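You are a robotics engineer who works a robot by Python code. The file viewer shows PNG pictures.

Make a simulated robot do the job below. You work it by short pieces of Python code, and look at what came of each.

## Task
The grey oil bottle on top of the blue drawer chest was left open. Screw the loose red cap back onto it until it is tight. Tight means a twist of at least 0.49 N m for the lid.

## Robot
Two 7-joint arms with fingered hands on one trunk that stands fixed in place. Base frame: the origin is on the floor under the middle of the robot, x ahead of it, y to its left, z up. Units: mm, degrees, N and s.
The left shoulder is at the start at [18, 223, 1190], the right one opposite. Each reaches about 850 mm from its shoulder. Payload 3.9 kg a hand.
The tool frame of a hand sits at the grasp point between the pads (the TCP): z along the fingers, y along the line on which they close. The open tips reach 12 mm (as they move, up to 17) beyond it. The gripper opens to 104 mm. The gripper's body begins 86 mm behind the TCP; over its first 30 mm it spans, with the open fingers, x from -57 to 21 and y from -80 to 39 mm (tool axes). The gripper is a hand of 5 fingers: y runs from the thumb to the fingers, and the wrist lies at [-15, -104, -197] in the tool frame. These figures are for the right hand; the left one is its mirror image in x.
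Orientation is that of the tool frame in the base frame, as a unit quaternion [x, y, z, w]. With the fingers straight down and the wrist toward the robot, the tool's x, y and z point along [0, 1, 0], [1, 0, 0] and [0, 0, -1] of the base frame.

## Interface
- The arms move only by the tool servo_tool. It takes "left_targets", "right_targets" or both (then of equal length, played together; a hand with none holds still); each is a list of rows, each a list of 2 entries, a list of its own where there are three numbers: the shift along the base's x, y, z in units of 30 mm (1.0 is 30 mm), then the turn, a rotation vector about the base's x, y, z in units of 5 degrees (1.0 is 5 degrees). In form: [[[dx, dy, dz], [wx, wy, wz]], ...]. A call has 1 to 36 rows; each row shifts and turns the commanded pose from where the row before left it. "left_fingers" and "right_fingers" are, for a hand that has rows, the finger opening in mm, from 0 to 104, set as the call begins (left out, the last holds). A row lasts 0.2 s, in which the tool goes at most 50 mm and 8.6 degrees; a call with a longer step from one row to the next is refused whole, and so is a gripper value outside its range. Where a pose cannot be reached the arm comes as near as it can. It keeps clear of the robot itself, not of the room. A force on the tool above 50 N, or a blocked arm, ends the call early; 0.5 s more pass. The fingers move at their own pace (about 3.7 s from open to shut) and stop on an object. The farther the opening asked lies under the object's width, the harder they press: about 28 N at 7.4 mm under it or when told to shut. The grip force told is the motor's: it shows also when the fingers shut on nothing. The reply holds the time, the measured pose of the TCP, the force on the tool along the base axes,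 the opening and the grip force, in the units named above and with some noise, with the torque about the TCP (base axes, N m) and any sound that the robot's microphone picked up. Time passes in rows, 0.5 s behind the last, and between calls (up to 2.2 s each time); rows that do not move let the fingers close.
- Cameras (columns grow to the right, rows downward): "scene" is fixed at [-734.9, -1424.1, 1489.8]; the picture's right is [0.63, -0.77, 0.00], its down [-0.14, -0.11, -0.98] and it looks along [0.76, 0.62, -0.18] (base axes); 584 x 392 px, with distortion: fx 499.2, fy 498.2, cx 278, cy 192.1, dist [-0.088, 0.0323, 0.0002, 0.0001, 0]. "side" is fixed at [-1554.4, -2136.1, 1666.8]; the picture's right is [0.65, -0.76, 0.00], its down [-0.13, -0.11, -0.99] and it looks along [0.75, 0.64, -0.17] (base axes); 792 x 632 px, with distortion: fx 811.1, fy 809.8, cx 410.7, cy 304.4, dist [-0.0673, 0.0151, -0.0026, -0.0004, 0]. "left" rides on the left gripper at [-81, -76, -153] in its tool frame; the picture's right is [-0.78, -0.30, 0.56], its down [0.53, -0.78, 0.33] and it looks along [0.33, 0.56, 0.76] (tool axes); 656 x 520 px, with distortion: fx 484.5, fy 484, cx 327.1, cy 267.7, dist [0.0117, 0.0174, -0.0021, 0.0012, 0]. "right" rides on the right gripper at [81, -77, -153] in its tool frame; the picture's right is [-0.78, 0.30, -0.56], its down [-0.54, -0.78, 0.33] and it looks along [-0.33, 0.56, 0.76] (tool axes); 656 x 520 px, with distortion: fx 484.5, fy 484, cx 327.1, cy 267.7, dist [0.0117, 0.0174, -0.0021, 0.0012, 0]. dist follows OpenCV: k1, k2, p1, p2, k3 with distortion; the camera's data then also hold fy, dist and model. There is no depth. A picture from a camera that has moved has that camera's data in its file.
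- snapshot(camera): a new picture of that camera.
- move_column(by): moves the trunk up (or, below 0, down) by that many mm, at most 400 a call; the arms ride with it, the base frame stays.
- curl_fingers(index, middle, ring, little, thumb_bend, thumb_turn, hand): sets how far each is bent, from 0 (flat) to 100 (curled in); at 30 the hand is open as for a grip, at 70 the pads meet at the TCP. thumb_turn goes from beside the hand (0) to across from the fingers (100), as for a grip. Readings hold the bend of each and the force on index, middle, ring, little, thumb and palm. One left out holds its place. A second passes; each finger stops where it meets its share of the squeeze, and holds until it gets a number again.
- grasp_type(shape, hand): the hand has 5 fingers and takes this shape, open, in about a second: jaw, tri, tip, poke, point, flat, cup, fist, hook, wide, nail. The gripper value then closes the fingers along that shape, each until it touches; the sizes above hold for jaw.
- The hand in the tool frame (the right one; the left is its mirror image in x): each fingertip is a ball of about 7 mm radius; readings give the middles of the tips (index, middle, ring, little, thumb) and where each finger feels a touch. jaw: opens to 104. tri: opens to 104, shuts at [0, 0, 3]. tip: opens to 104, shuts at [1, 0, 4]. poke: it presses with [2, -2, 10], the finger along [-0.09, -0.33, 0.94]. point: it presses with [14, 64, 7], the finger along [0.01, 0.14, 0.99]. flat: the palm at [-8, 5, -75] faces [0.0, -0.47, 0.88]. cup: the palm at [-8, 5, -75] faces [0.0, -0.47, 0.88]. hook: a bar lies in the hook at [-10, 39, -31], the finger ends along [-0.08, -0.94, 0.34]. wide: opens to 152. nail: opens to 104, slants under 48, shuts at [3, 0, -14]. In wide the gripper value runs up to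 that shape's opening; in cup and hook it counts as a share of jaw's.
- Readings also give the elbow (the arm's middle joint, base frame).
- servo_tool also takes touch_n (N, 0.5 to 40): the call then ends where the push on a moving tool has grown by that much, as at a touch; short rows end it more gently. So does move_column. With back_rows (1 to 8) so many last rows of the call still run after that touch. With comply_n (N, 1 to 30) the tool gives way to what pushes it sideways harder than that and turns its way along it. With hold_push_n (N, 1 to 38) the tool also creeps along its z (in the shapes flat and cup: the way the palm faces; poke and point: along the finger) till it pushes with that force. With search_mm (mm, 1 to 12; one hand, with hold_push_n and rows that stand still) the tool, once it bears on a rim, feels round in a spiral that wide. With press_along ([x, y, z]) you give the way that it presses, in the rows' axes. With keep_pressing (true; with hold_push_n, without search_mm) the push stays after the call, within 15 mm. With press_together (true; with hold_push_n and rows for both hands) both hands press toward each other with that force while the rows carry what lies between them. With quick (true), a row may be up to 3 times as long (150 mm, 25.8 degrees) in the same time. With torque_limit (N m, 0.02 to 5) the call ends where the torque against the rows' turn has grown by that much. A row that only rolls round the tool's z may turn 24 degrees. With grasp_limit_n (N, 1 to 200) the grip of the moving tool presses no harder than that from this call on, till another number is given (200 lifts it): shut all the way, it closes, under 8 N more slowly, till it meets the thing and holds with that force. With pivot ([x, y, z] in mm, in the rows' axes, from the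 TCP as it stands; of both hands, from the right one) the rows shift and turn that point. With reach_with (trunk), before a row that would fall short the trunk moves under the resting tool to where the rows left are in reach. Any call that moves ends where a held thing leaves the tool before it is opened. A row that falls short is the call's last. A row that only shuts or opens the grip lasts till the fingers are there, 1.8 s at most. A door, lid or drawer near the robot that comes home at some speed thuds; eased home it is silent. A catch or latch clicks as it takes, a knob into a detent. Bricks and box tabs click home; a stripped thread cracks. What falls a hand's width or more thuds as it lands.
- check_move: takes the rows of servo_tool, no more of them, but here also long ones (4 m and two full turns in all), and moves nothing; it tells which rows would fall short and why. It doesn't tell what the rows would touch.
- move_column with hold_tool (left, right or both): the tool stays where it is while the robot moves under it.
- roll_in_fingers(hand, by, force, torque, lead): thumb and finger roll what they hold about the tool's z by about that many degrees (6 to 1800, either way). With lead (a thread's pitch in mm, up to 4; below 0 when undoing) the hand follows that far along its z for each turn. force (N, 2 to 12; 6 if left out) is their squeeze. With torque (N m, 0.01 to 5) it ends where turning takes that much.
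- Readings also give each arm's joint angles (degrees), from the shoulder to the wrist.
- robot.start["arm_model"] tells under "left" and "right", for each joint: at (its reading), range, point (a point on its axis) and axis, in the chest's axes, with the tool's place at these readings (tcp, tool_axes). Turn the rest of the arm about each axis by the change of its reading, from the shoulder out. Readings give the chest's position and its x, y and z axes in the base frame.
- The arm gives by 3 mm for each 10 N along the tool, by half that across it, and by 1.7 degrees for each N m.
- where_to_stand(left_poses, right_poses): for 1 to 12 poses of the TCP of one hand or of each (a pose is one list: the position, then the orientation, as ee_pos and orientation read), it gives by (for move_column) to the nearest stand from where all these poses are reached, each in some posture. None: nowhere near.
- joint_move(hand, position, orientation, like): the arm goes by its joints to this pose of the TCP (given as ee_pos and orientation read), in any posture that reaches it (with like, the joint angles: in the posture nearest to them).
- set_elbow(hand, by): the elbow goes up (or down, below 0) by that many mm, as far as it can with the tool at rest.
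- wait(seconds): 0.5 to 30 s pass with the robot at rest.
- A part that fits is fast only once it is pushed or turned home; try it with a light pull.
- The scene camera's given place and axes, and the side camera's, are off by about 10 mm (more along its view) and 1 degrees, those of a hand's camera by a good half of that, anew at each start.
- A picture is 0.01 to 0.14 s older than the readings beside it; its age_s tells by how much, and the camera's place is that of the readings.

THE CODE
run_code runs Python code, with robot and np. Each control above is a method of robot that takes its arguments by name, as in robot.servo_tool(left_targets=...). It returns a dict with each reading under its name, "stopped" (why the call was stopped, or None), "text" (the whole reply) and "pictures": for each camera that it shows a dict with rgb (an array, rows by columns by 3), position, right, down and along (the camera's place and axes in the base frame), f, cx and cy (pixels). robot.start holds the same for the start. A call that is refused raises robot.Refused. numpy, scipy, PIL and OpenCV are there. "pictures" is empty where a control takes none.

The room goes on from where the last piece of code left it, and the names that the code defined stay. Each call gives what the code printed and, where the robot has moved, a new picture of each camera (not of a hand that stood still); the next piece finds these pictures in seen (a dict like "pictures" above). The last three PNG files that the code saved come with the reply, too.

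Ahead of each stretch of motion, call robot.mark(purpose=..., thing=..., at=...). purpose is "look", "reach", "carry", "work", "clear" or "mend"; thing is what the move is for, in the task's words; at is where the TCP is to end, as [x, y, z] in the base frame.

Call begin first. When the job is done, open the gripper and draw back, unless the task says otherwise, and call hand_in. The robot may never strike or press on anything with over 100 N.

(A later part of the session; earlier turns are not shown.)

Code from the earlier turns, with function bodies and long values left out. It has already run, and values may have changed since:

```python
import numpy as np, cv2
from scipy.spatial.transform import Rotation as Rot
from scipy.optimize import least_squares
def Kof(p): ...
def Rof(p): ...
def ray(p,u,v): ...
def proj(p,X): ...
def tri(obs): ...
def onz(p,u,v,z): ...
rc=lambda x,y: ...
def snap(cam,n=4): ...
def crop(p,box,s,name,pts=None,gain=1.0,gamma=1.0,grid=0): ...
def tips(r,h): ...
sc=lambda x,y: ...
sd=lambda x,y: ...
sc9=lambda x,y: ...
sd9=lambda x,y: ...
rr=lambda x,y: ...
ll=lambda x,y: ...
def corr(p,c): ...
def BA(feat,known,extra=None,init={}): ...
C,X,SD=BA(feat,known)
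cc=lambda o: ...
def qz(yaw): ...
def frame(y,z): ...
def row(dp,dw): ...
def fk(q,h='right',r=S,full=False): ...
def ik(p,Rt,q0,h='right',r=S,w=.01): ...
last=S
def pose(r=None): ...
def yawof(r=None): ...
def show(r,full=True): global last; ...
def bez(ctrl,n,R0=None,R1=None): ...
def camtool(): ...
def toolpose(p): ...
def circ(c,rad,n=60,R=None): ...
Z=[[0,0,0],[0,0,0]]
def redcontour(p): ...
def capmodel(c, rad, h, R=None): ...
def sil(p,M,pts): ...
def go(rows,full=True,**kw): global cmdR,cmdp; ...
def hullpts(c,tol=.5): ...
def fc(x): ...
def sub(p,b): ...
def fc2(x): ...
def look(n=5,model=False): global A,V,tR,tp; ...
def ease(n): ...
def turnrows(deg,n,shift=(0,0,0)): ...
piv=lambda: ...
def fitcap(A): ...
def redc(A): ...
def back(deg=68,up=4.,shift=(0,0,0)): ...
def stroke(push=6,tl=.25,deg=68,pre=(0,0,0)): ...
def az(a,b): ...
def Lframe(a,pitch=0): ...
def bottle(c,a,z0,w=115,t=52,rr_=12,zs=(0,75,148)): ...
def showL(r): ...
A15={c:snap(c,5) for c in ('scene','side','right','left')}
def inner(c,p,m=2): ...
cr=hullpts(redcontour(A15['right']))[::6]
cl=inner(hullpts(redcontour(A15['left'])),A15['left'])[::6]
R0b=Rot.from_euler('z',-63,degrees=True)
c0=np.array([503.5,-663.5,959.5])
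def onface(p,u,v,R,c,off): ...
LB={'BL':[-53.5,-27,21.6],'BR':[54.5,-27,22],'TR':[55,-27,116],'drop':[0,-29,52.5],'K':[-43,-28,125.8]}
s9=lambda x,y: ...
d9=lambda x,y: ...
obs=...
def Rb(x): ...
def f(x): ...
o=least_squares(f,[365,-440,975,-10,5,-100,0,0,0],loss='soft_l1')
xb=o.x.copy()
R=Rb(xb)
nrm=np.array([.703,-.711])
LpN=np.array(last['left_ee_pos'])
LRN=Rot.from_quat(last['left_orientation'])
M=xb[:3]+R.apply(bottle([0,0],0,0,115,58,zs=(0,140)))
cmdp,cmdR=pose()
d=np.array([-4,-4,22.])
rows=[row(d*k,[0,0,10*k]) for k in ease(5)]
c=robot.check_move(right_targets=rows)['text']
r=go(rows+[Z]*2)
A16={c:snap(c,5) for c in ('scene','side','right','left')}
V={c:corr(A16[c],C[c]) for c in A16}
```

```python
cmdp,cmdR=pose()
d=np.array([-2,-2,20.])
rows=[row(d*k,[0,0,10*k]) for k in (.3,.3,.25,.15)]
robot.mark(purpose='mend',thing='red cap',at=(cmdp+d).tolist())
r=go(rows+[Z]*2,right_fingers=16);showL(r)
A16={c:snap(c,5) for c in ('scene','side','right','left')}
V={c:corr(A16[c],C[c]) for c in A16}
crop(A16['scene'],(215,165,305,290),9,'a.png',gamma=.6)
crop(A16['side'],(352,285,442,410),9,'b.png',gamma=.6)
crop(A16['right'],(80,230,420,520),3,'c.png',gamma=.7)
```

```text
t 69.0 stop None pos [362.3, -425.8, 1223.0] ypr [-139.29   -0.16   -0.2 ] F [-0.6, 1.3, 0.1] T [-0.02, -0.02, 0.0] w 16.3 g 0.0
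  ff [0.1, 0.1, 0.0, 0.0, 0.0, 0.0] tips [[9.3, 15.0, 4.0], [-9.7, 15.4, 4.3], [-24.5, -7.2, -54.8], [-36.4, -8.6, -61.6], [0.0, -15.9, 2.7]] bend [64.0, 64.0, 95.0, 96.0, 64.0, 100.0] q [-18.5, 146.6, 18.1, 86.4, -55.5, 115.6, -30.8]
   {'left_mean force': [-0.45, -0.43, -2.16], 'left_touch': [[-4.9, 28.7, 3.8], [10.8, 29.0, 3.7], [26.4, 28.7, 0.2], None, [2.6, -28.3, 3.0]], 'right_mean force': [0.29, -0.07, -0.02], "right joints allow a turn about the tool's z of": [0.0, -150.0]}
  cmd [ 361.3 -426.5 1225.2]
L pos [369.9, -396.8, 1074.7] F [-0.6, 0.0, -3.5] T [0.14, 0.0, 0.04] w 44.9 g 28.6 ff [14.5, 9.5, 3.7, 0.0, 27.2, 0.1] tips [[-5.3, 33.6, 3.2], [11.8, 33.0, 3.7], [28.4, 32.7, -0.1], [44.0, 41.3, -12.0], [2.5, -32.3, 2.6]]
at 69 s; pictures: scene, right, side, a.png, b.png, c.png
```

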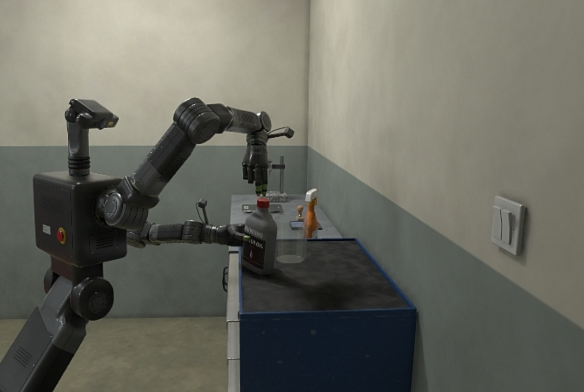

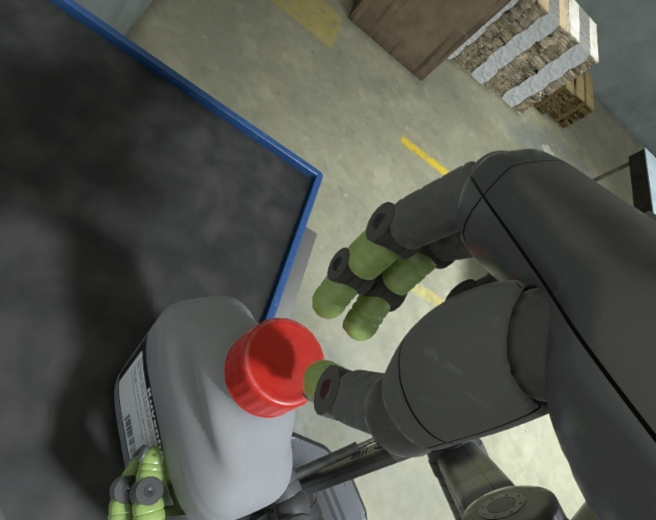

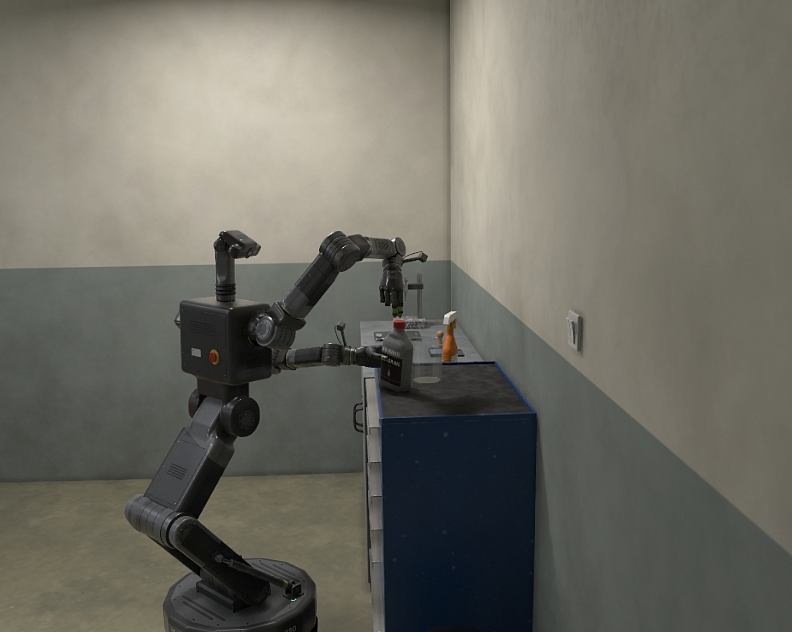

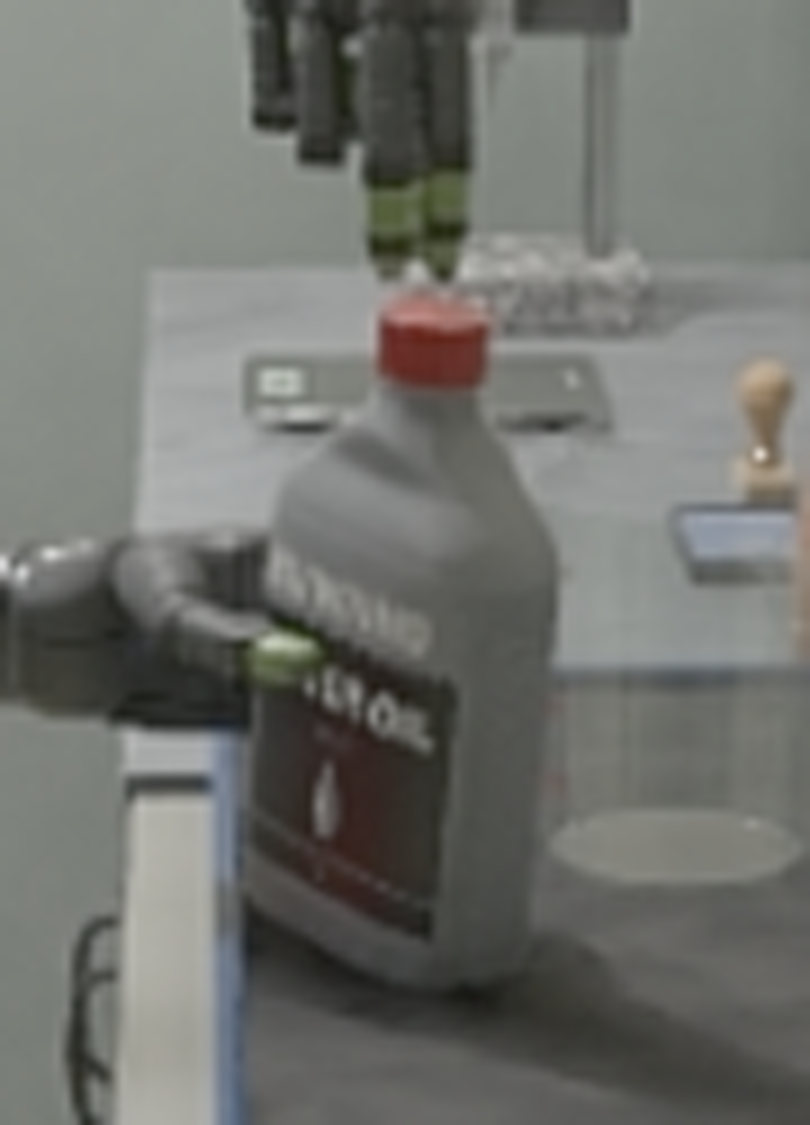

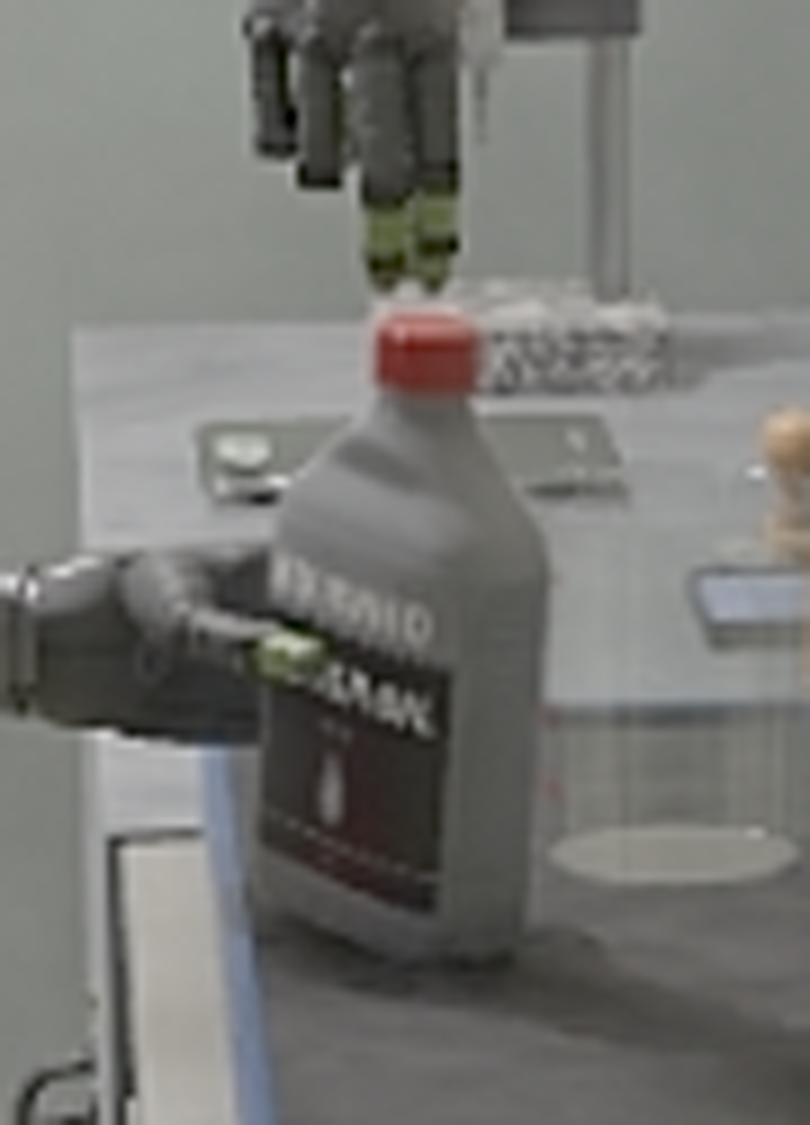

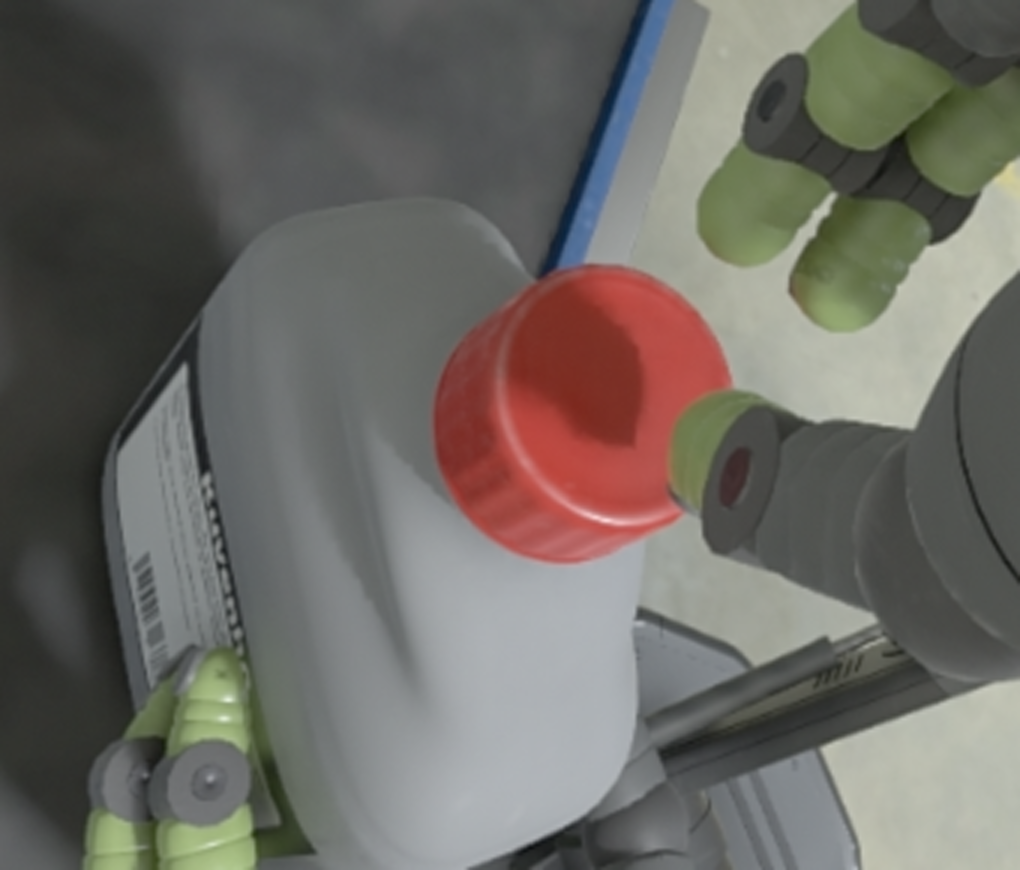

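```python
def fitbottle(Ax,r,obs,excl=None,grip=(-21.5,-1.2,101)):
    V={c:corr(Ax[c],C[c]) for c in Ax}
    cr=hullpts(redcontour(Ax['right']))[::6]
    if excl is not None: cr=cr[~excl(cr)]
    Lp=np.array(r['left_ee_pos']);LR=Rot.from_quat(r['left_orientation'])
    def f(x):
        R=Rb(x);M=capmodel(x[:3]+R.apply([0,0,202.5]),19.35,21.45,R)
        L=dict(LB);L['cap']=[0,0,213.2]
        for k in('BL','BR','TR'): L[k]=np.array(LB[k])+[np.sign(LB[k][0])*x[7],x[6],0]
        return np.r_[.3*sil(V['right'],M,cr),(R.inv().apply(Lp-x[:3])-grip)/[3,1,3],R.apply([1,0,0])@LR.apply([0,1,0])/.03,x[6]/6,x[7]/3,np.concatenate([2*(proj(V[c],x[:3]+R.apply(L[n]))[0]-uv) for c,n,uv in obs])]
    o=least_squares(f,[365,-420,965,0,0,-100,0,0],loss='soft_l1');print(o.x,o.fun[-2*len(obs):]/2)
    xb=o.x;R=Rb(xb)
    for cx,cy in((-54,-24),(-54,24),(54,-24),(54,24)):
        w=xb[:3]+R.apply([cx,cy,0]);print(w,'from front edge',(w[:2]-X['NL'][:2])@nrm)
    print('cap bottom',xb[:3]+R.apply([0,0,202.5]),'grip',R.inv().apply(Lp-xb[:3]));return xb
obs=[('scene','BL',s9(252,843)),('scene','BR',s9(433,941)),('scene','TR',s9(454,686)),('scene','drop',s9(327,805)),('scene','cap',s9(434,341)),
('side','BL',d9(262,845)),('side','BR',d9(438,913)),('side','TR',d9(451,671)),('side','drop',d9(332,793)),('side','cap',d9(429,352))]
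xb=fitbottle(A16,last,obs,lambda c:(c[:,0]>302)&(c[:,1]>358)&(c[:,1]<404));R=Rb(xb)
M=xb[:3]+R.apply(bottle([0,0],0,0,114,56,16,zs=(0,140)))
crop(A16['scene'],(215,165,305,290),9,'a.png',proj(V['scene'],M),gamma=.6)
crop(A16['left'],(0,0,656,520),2,'c.png',None,gamma=.7)
```

```text
[ 366.78 -409.    971.19    4.59    0.13 -100.08    4.12   -1.27] [-0.15 -0.37  0.09 -0.27 -0.17 -1.24  0.32  0.23 -0.91  0.51 -0.25 -0.6
  0.01  0.29  0.01 -0.85  0.56  0.59 -0.99  0.67]
[ 352.61 -351.81  975.82] from front edge 8.575190501064204
[ 399.87 -360.18  975.04] from front edge 47.748999491869135
[ 333.7  -457.81  967.35] from front edge 70.63976578226351
[ 380.96 -466.18  966.57] from front edge 109.81357477306838
cap bottom [ 367.25 -425.21 1173.04] grip [-20.63  -0.74 102.2 ]
at 69 s; pictures: a.png, c.png
```

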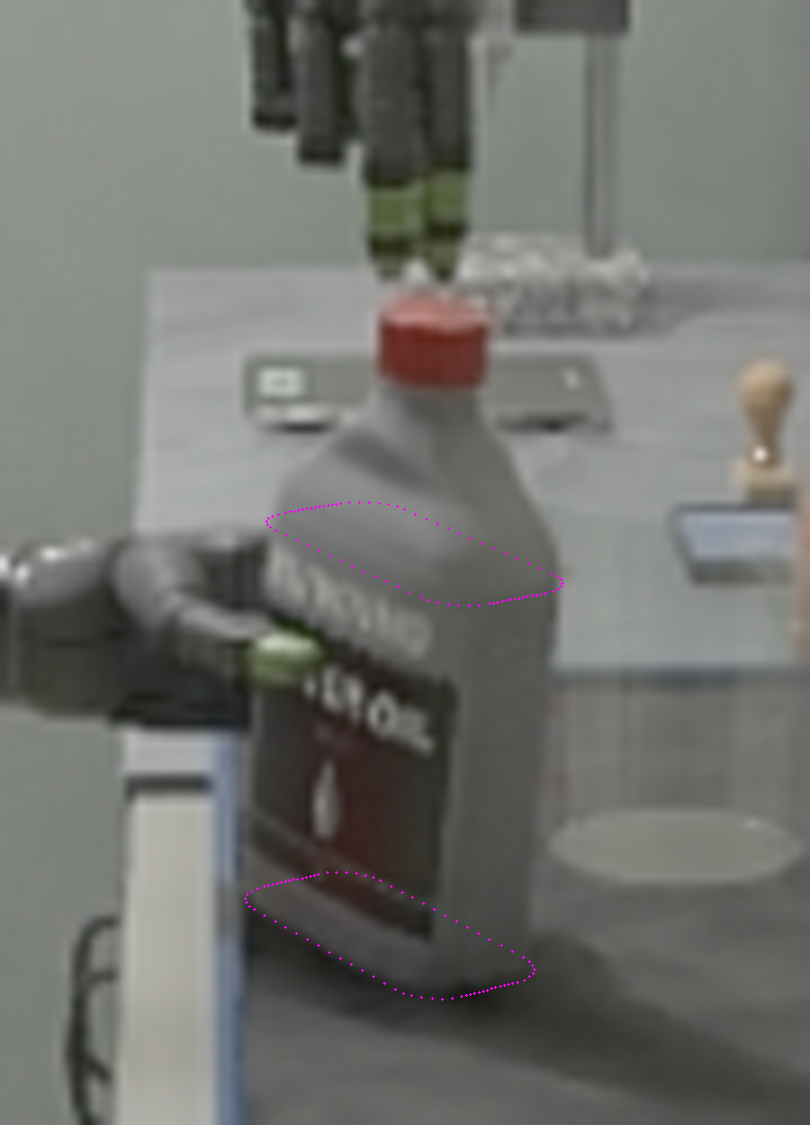

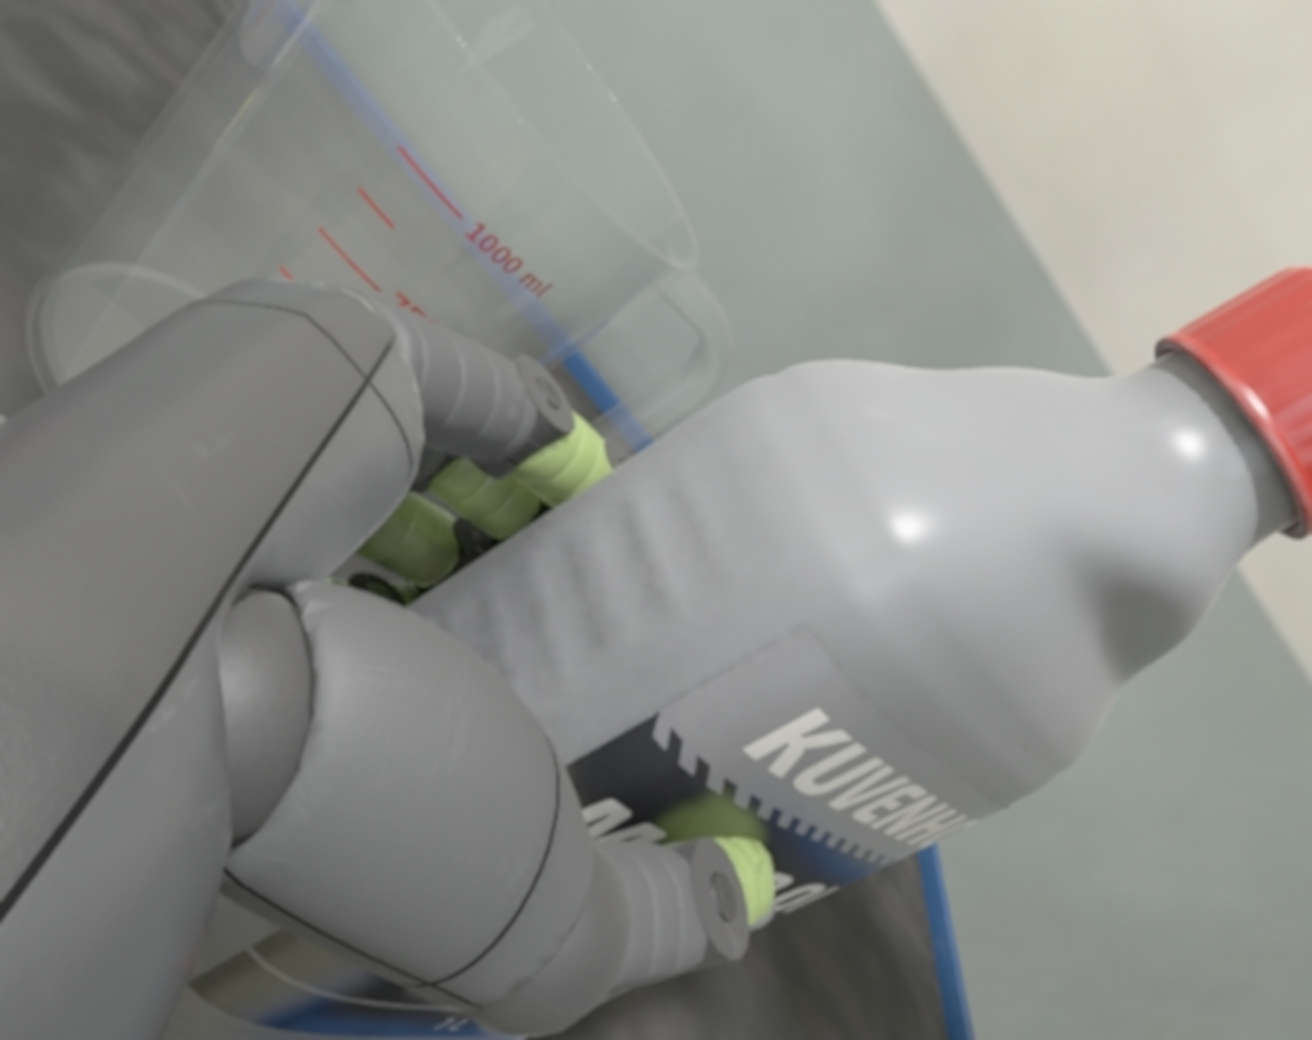

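```python
Lp=np.array(last['left_ee_pos']);LR=Rot.from_quat(last['left_orientation'])
gL3=Lp+[9,-17,-22]
dR=Rot.from_rotvec(np.radians([-4.6,-.1,0]))
rowsL,_=bez([Lp,Lp+[9,-17,0],gL3],14,LR,dR*LR)
capnew=gL3[:2]+21*np.array([np.cos(np.radians(-100)),np.sin(np.radians(-100))])+[.8,0]
gR=np.r_[capnew,1222.]
rowsR,_=bez([cmdp,gR],14,cmdR,qz(-62))
c=robot.check_move(left_targets=rowsL,right_targets=rowsR)['text'];print(c)
if c.startswith('every'):
    robot.mark(purpose='mend',thing='grey oil bottle',at=gL3.tolist())
    r=go(rowsR+[Z]*2,left_targets=rowsL+[Z]*2,right_fingers=54);showL(r)
    A17={c:snap(c,5) for c in ('scene','side','right','left')}
    V={c:corr(A17[c],C[c]) for c in A17}
    cp=fitcap(A17)
    M=bottle(cp[:2],-100,959.5,114,56,16,zs=(0,140))
    crop(A17['scene'],(215,165,305,290),9,'a.png',proj(V['scene'],np.vstack([M,capmodel(cp,19.35,21.45)[::3]])),gamma=.6)
    crop(A17['side'],(352,285,442,410),9,'b.png',gamma=.6)
    crop(A17['right'],(40,230,420,520),3,'c.png',proj(V['right'],M),gamma=.7)
```

```text
every row is in reach
left fingertips at the last pose, as now bent (base frame): [[412.0, -422.0, 1060.0], [412.0, -423.0, 1044.0], [413.0, -420.0, 1027.0], [422.0, -410.0, 1011.0], [348.0, -412.0, 1053.0]]
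right fingertips at the last pose, as now bent (base frame): [[391.0, -442.0, 1218.0], [375.0, -451.0, 1218.0], [351.0, -439.0, 1277.0], [341.0, -443.0, 1284.0], [369.0, -419.0, 1219.0]]
t 73.6 stop None pos [375.5, -433.4, 1221.9] ypr [-61.87  -0.22   0.06] F [-0.5, -0.3, -0.4] T [-0.02, 0.05, -0.03] w 52.3 g 0.1
  ff [0.1, 0.0, 0.0, 0.1, 0.1, 0.0] tips [[9.3, 34.0, 4.4], [-9.2, 33.4, 4.0], [-24.5, -7.2, -54.8], [-36.4, -8.6, -61.6], [-0.1, -34.8, 2.6]] bend [50.0, 50.0, 95.0, 96.0, 50.0, 100.0] q [-0.8, 126.2, 23.5, 110.0, -86.5, 93.9, -90.7]
   {'left_mean force': [-0.48, 2.03, 4.33], 'left_touch': [[-6.5, 28.7, 4.1], [9.9, 28.6, 3.0], [28.2, 28.1, 0.7], None, [-1.6, -28.0, 3.3]], 'right_mean force': [-0.14, -0.01, -0.12], "left joints allow a turn about the tool's z of": [0.0, -100.0], "right joints allow a turn about the tool's z of": [70.0, -70.0]}
  cmd [ 376.05 -434.48 1222.  ]
L pos [378.1, -414.1, 1061.0] F [0.2, 2.2, 5.4] T [0.05, -0.16, 0.03] w 44.6 g 28.3 ff [14.3, 9.0, 3.8, 0.0, 28.0, 0.0] tips [[-6.4, 33.2, 3.8], [11.1, 33.5, 3.6], [27.9, 32.1, 0.3], [44.0, 41.3, -12.0], [-0.8, -32.0, 3.0]]
cap [ 378.24 -434.46 1162.57] 0.6143179752562254 in tool [ 2.41  2.65 57.48] bbox [228.38 310.88] [323.88 403.62]
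at 74 s; pictures: scene, right, left, side, a.png, b.png, c.png
```

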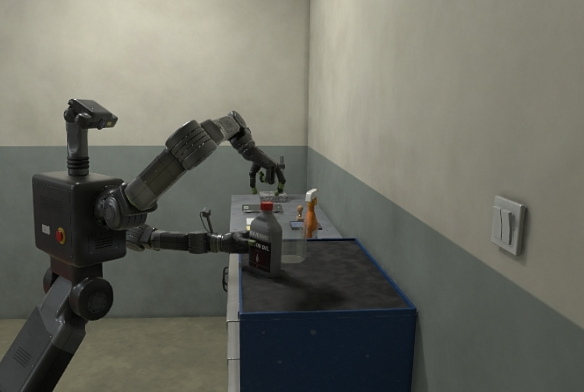

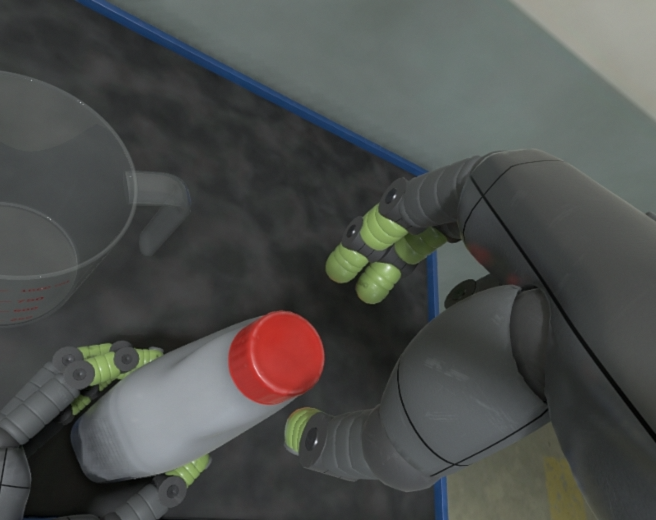

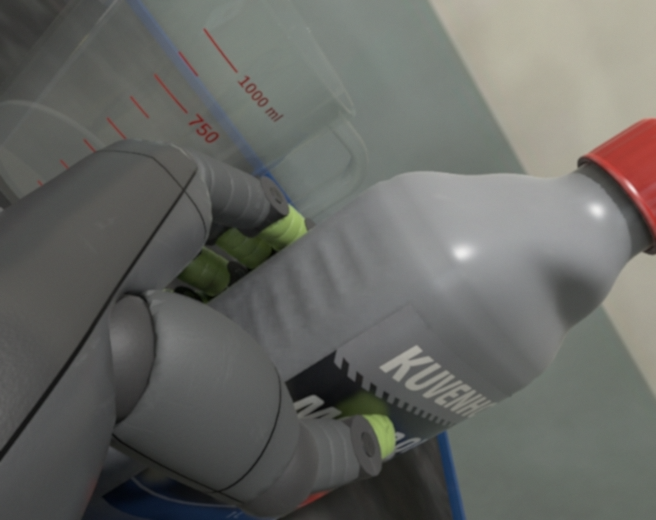

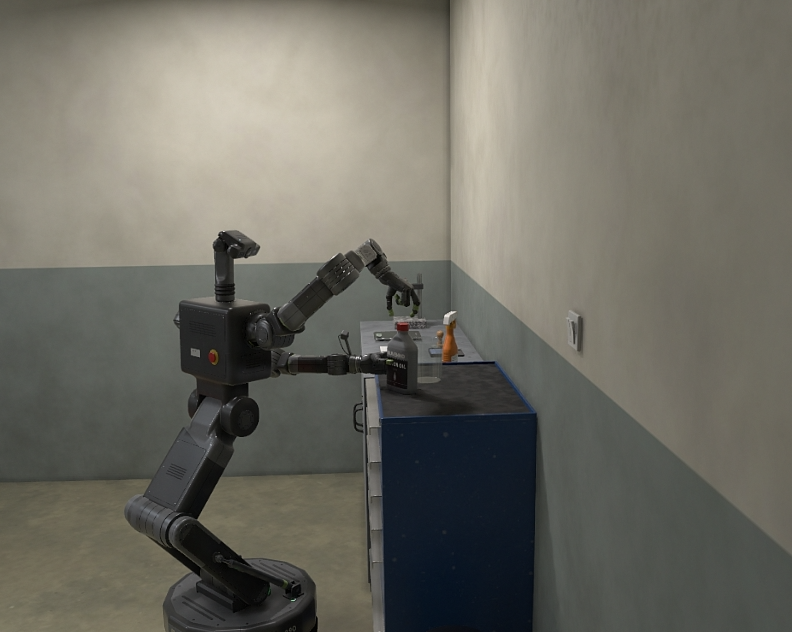

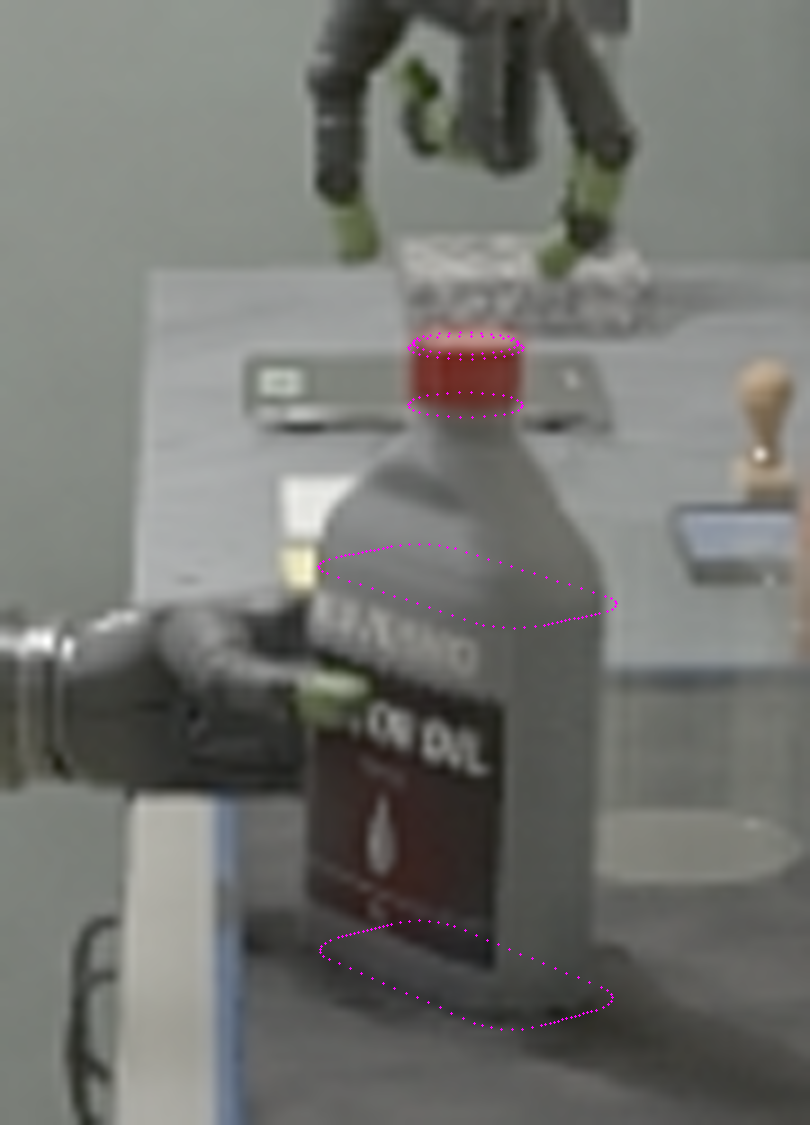

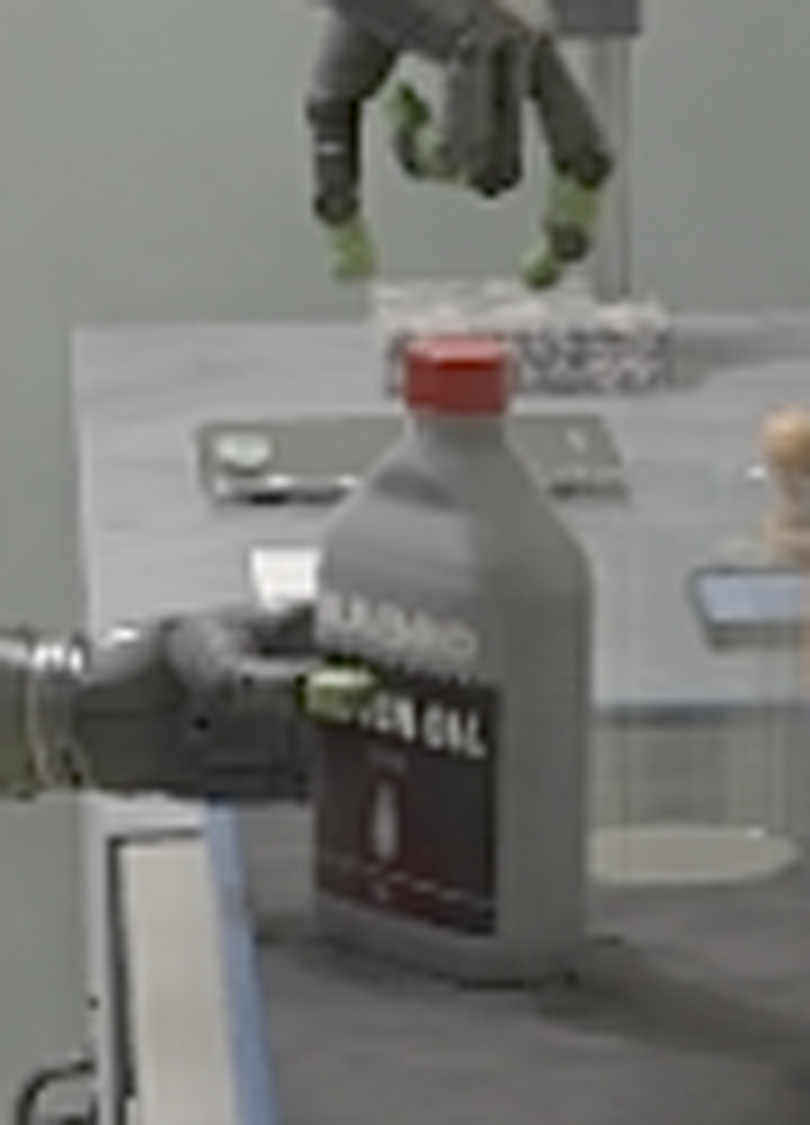

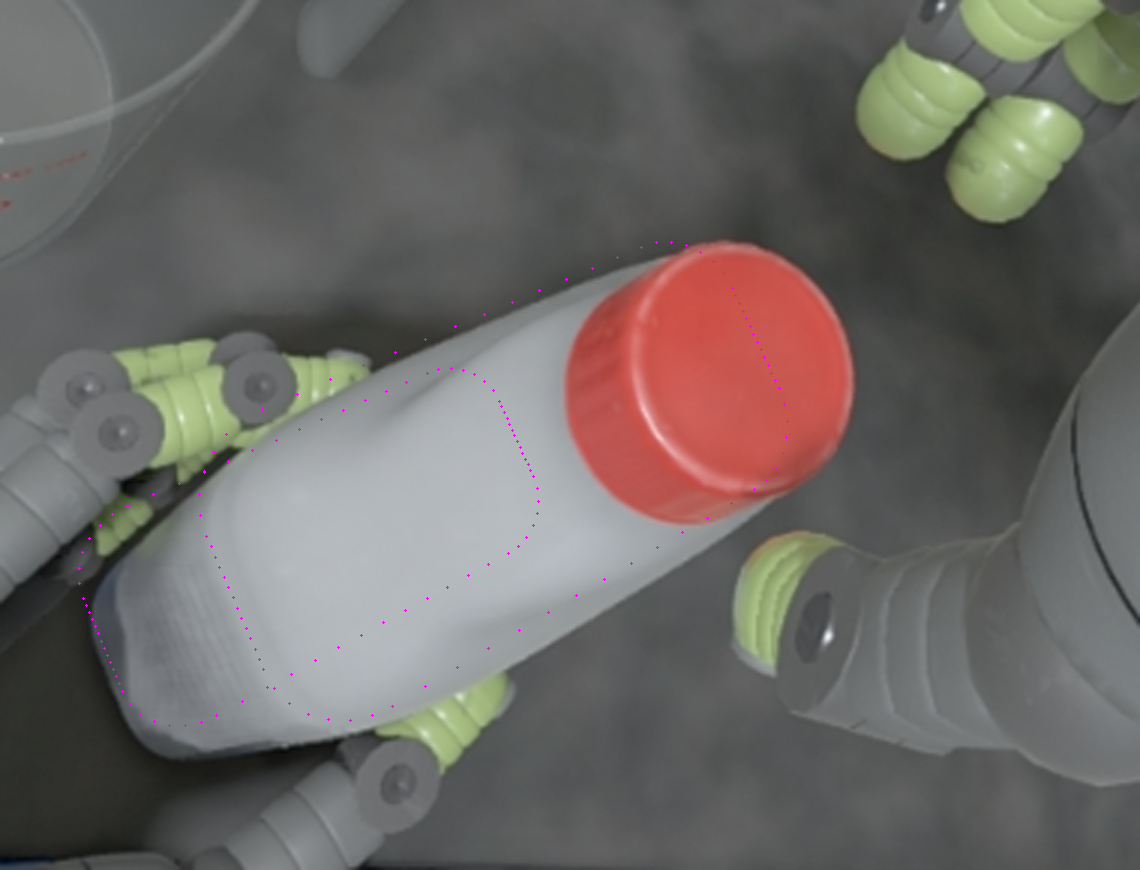

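```python
gR=np.array([373.0,-433.,1176.])
rowsR,_=bez([cmdp,[gR[0],gR[1],1200],gR],8)
e=np.r_[ease(4),np.zeros(4)]
rowsL=[row(np.array([-3.2,1.3,-2.5])*k,np.array([-.3,-1.8,0])*k) for k in e]
robot.mark(purpose='reach',thing='red cap',at=gR.tolist())
r=go(rowsR+[Z]*2,left_targets=rowsL+[Z]*2);showL(r)
A18={c:snap(c,5) for c in ('scene','side','right','left')}
V={c:corr(A18[c],C[c]) for c in A18}
cp=fitcap(A18)
M=bottle(cp[:2],-100,959.5,114,56,16,zs=(0,140))
crop(A18['scene'],(215,165,305,290),9,'a.png',proj(V['scene'],np.vstack([M,capmodel(cp,19.35,21.45)[::3]])),gamma=.6)
crop(A18['right'],(40,230,420,520),3,'c.png',proj(V['right'],M),gamma=.7)
```

```text
t 75.7 stop None pos [374.1, -431.6, 1177.9] ypr [-61.87  -0.22   0.06] F [-0.2, -0.3, -1.2] T [0.02, -0.01, 0.01] w 52.3 g 0.0
  ff [0.0, 0.0, 0.0, 0.1, 0.1, 0.0] tips [[9.3, 34.0, 4.4], [-9.2, 33.4, 4.0], [-24.5, -7.2, -54.8], [-36.4, -8.6, -61.6], [-0.1, -34.8, 2.6]] bend [50.0, 50.0, 95.0, 96.0, 50.0, 100.0] q [-1.7, 123.3, 20.2, 116.2, -90.5, 91.3, -85.2]
   {'left_mean force': [-1.45, 2.17, 6.7], 'left_touch': [[-7.8, 29.5, 4.3], [10.2, 28.2, 3.0], [26.6, 27.8, 0.1], None, [-0.5, -27.1, 2.8]], 'right_mean force': [0.04, 0.43, 0.19], "left joints allow a turn about the tool's z of": [0.0, -100.0], "right joints allow a turn about the tool's z of": [110.0, -70.0]}
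  cmd [ 373. -433. 1176.]
L pos [372.8, -412.1, 1058.8] F [-0.3, 2.7, 6.7] T [0.03, -0.13, -0.01] w 44.5 g 28.7 ff [13.6, 9.3, 3.6, 0.0, 28.5, 0.0] tips [[-7.7, 33.0, 4.4], [9.7, 32.3, 3.4], [26.7, 33.1, 0.5], [44.0, 41.3, -12.0], [-0.4, -32.4, 3.2]]
cap [ 369.66 -433.9  1161.84] 0.5415267944167879 in tool [-3.58  1.62 13.72] bbox [284.88 292.38] [395.12 398.12]
at 76 s; pictures: scene, right, left, side, a.png, c.png
```

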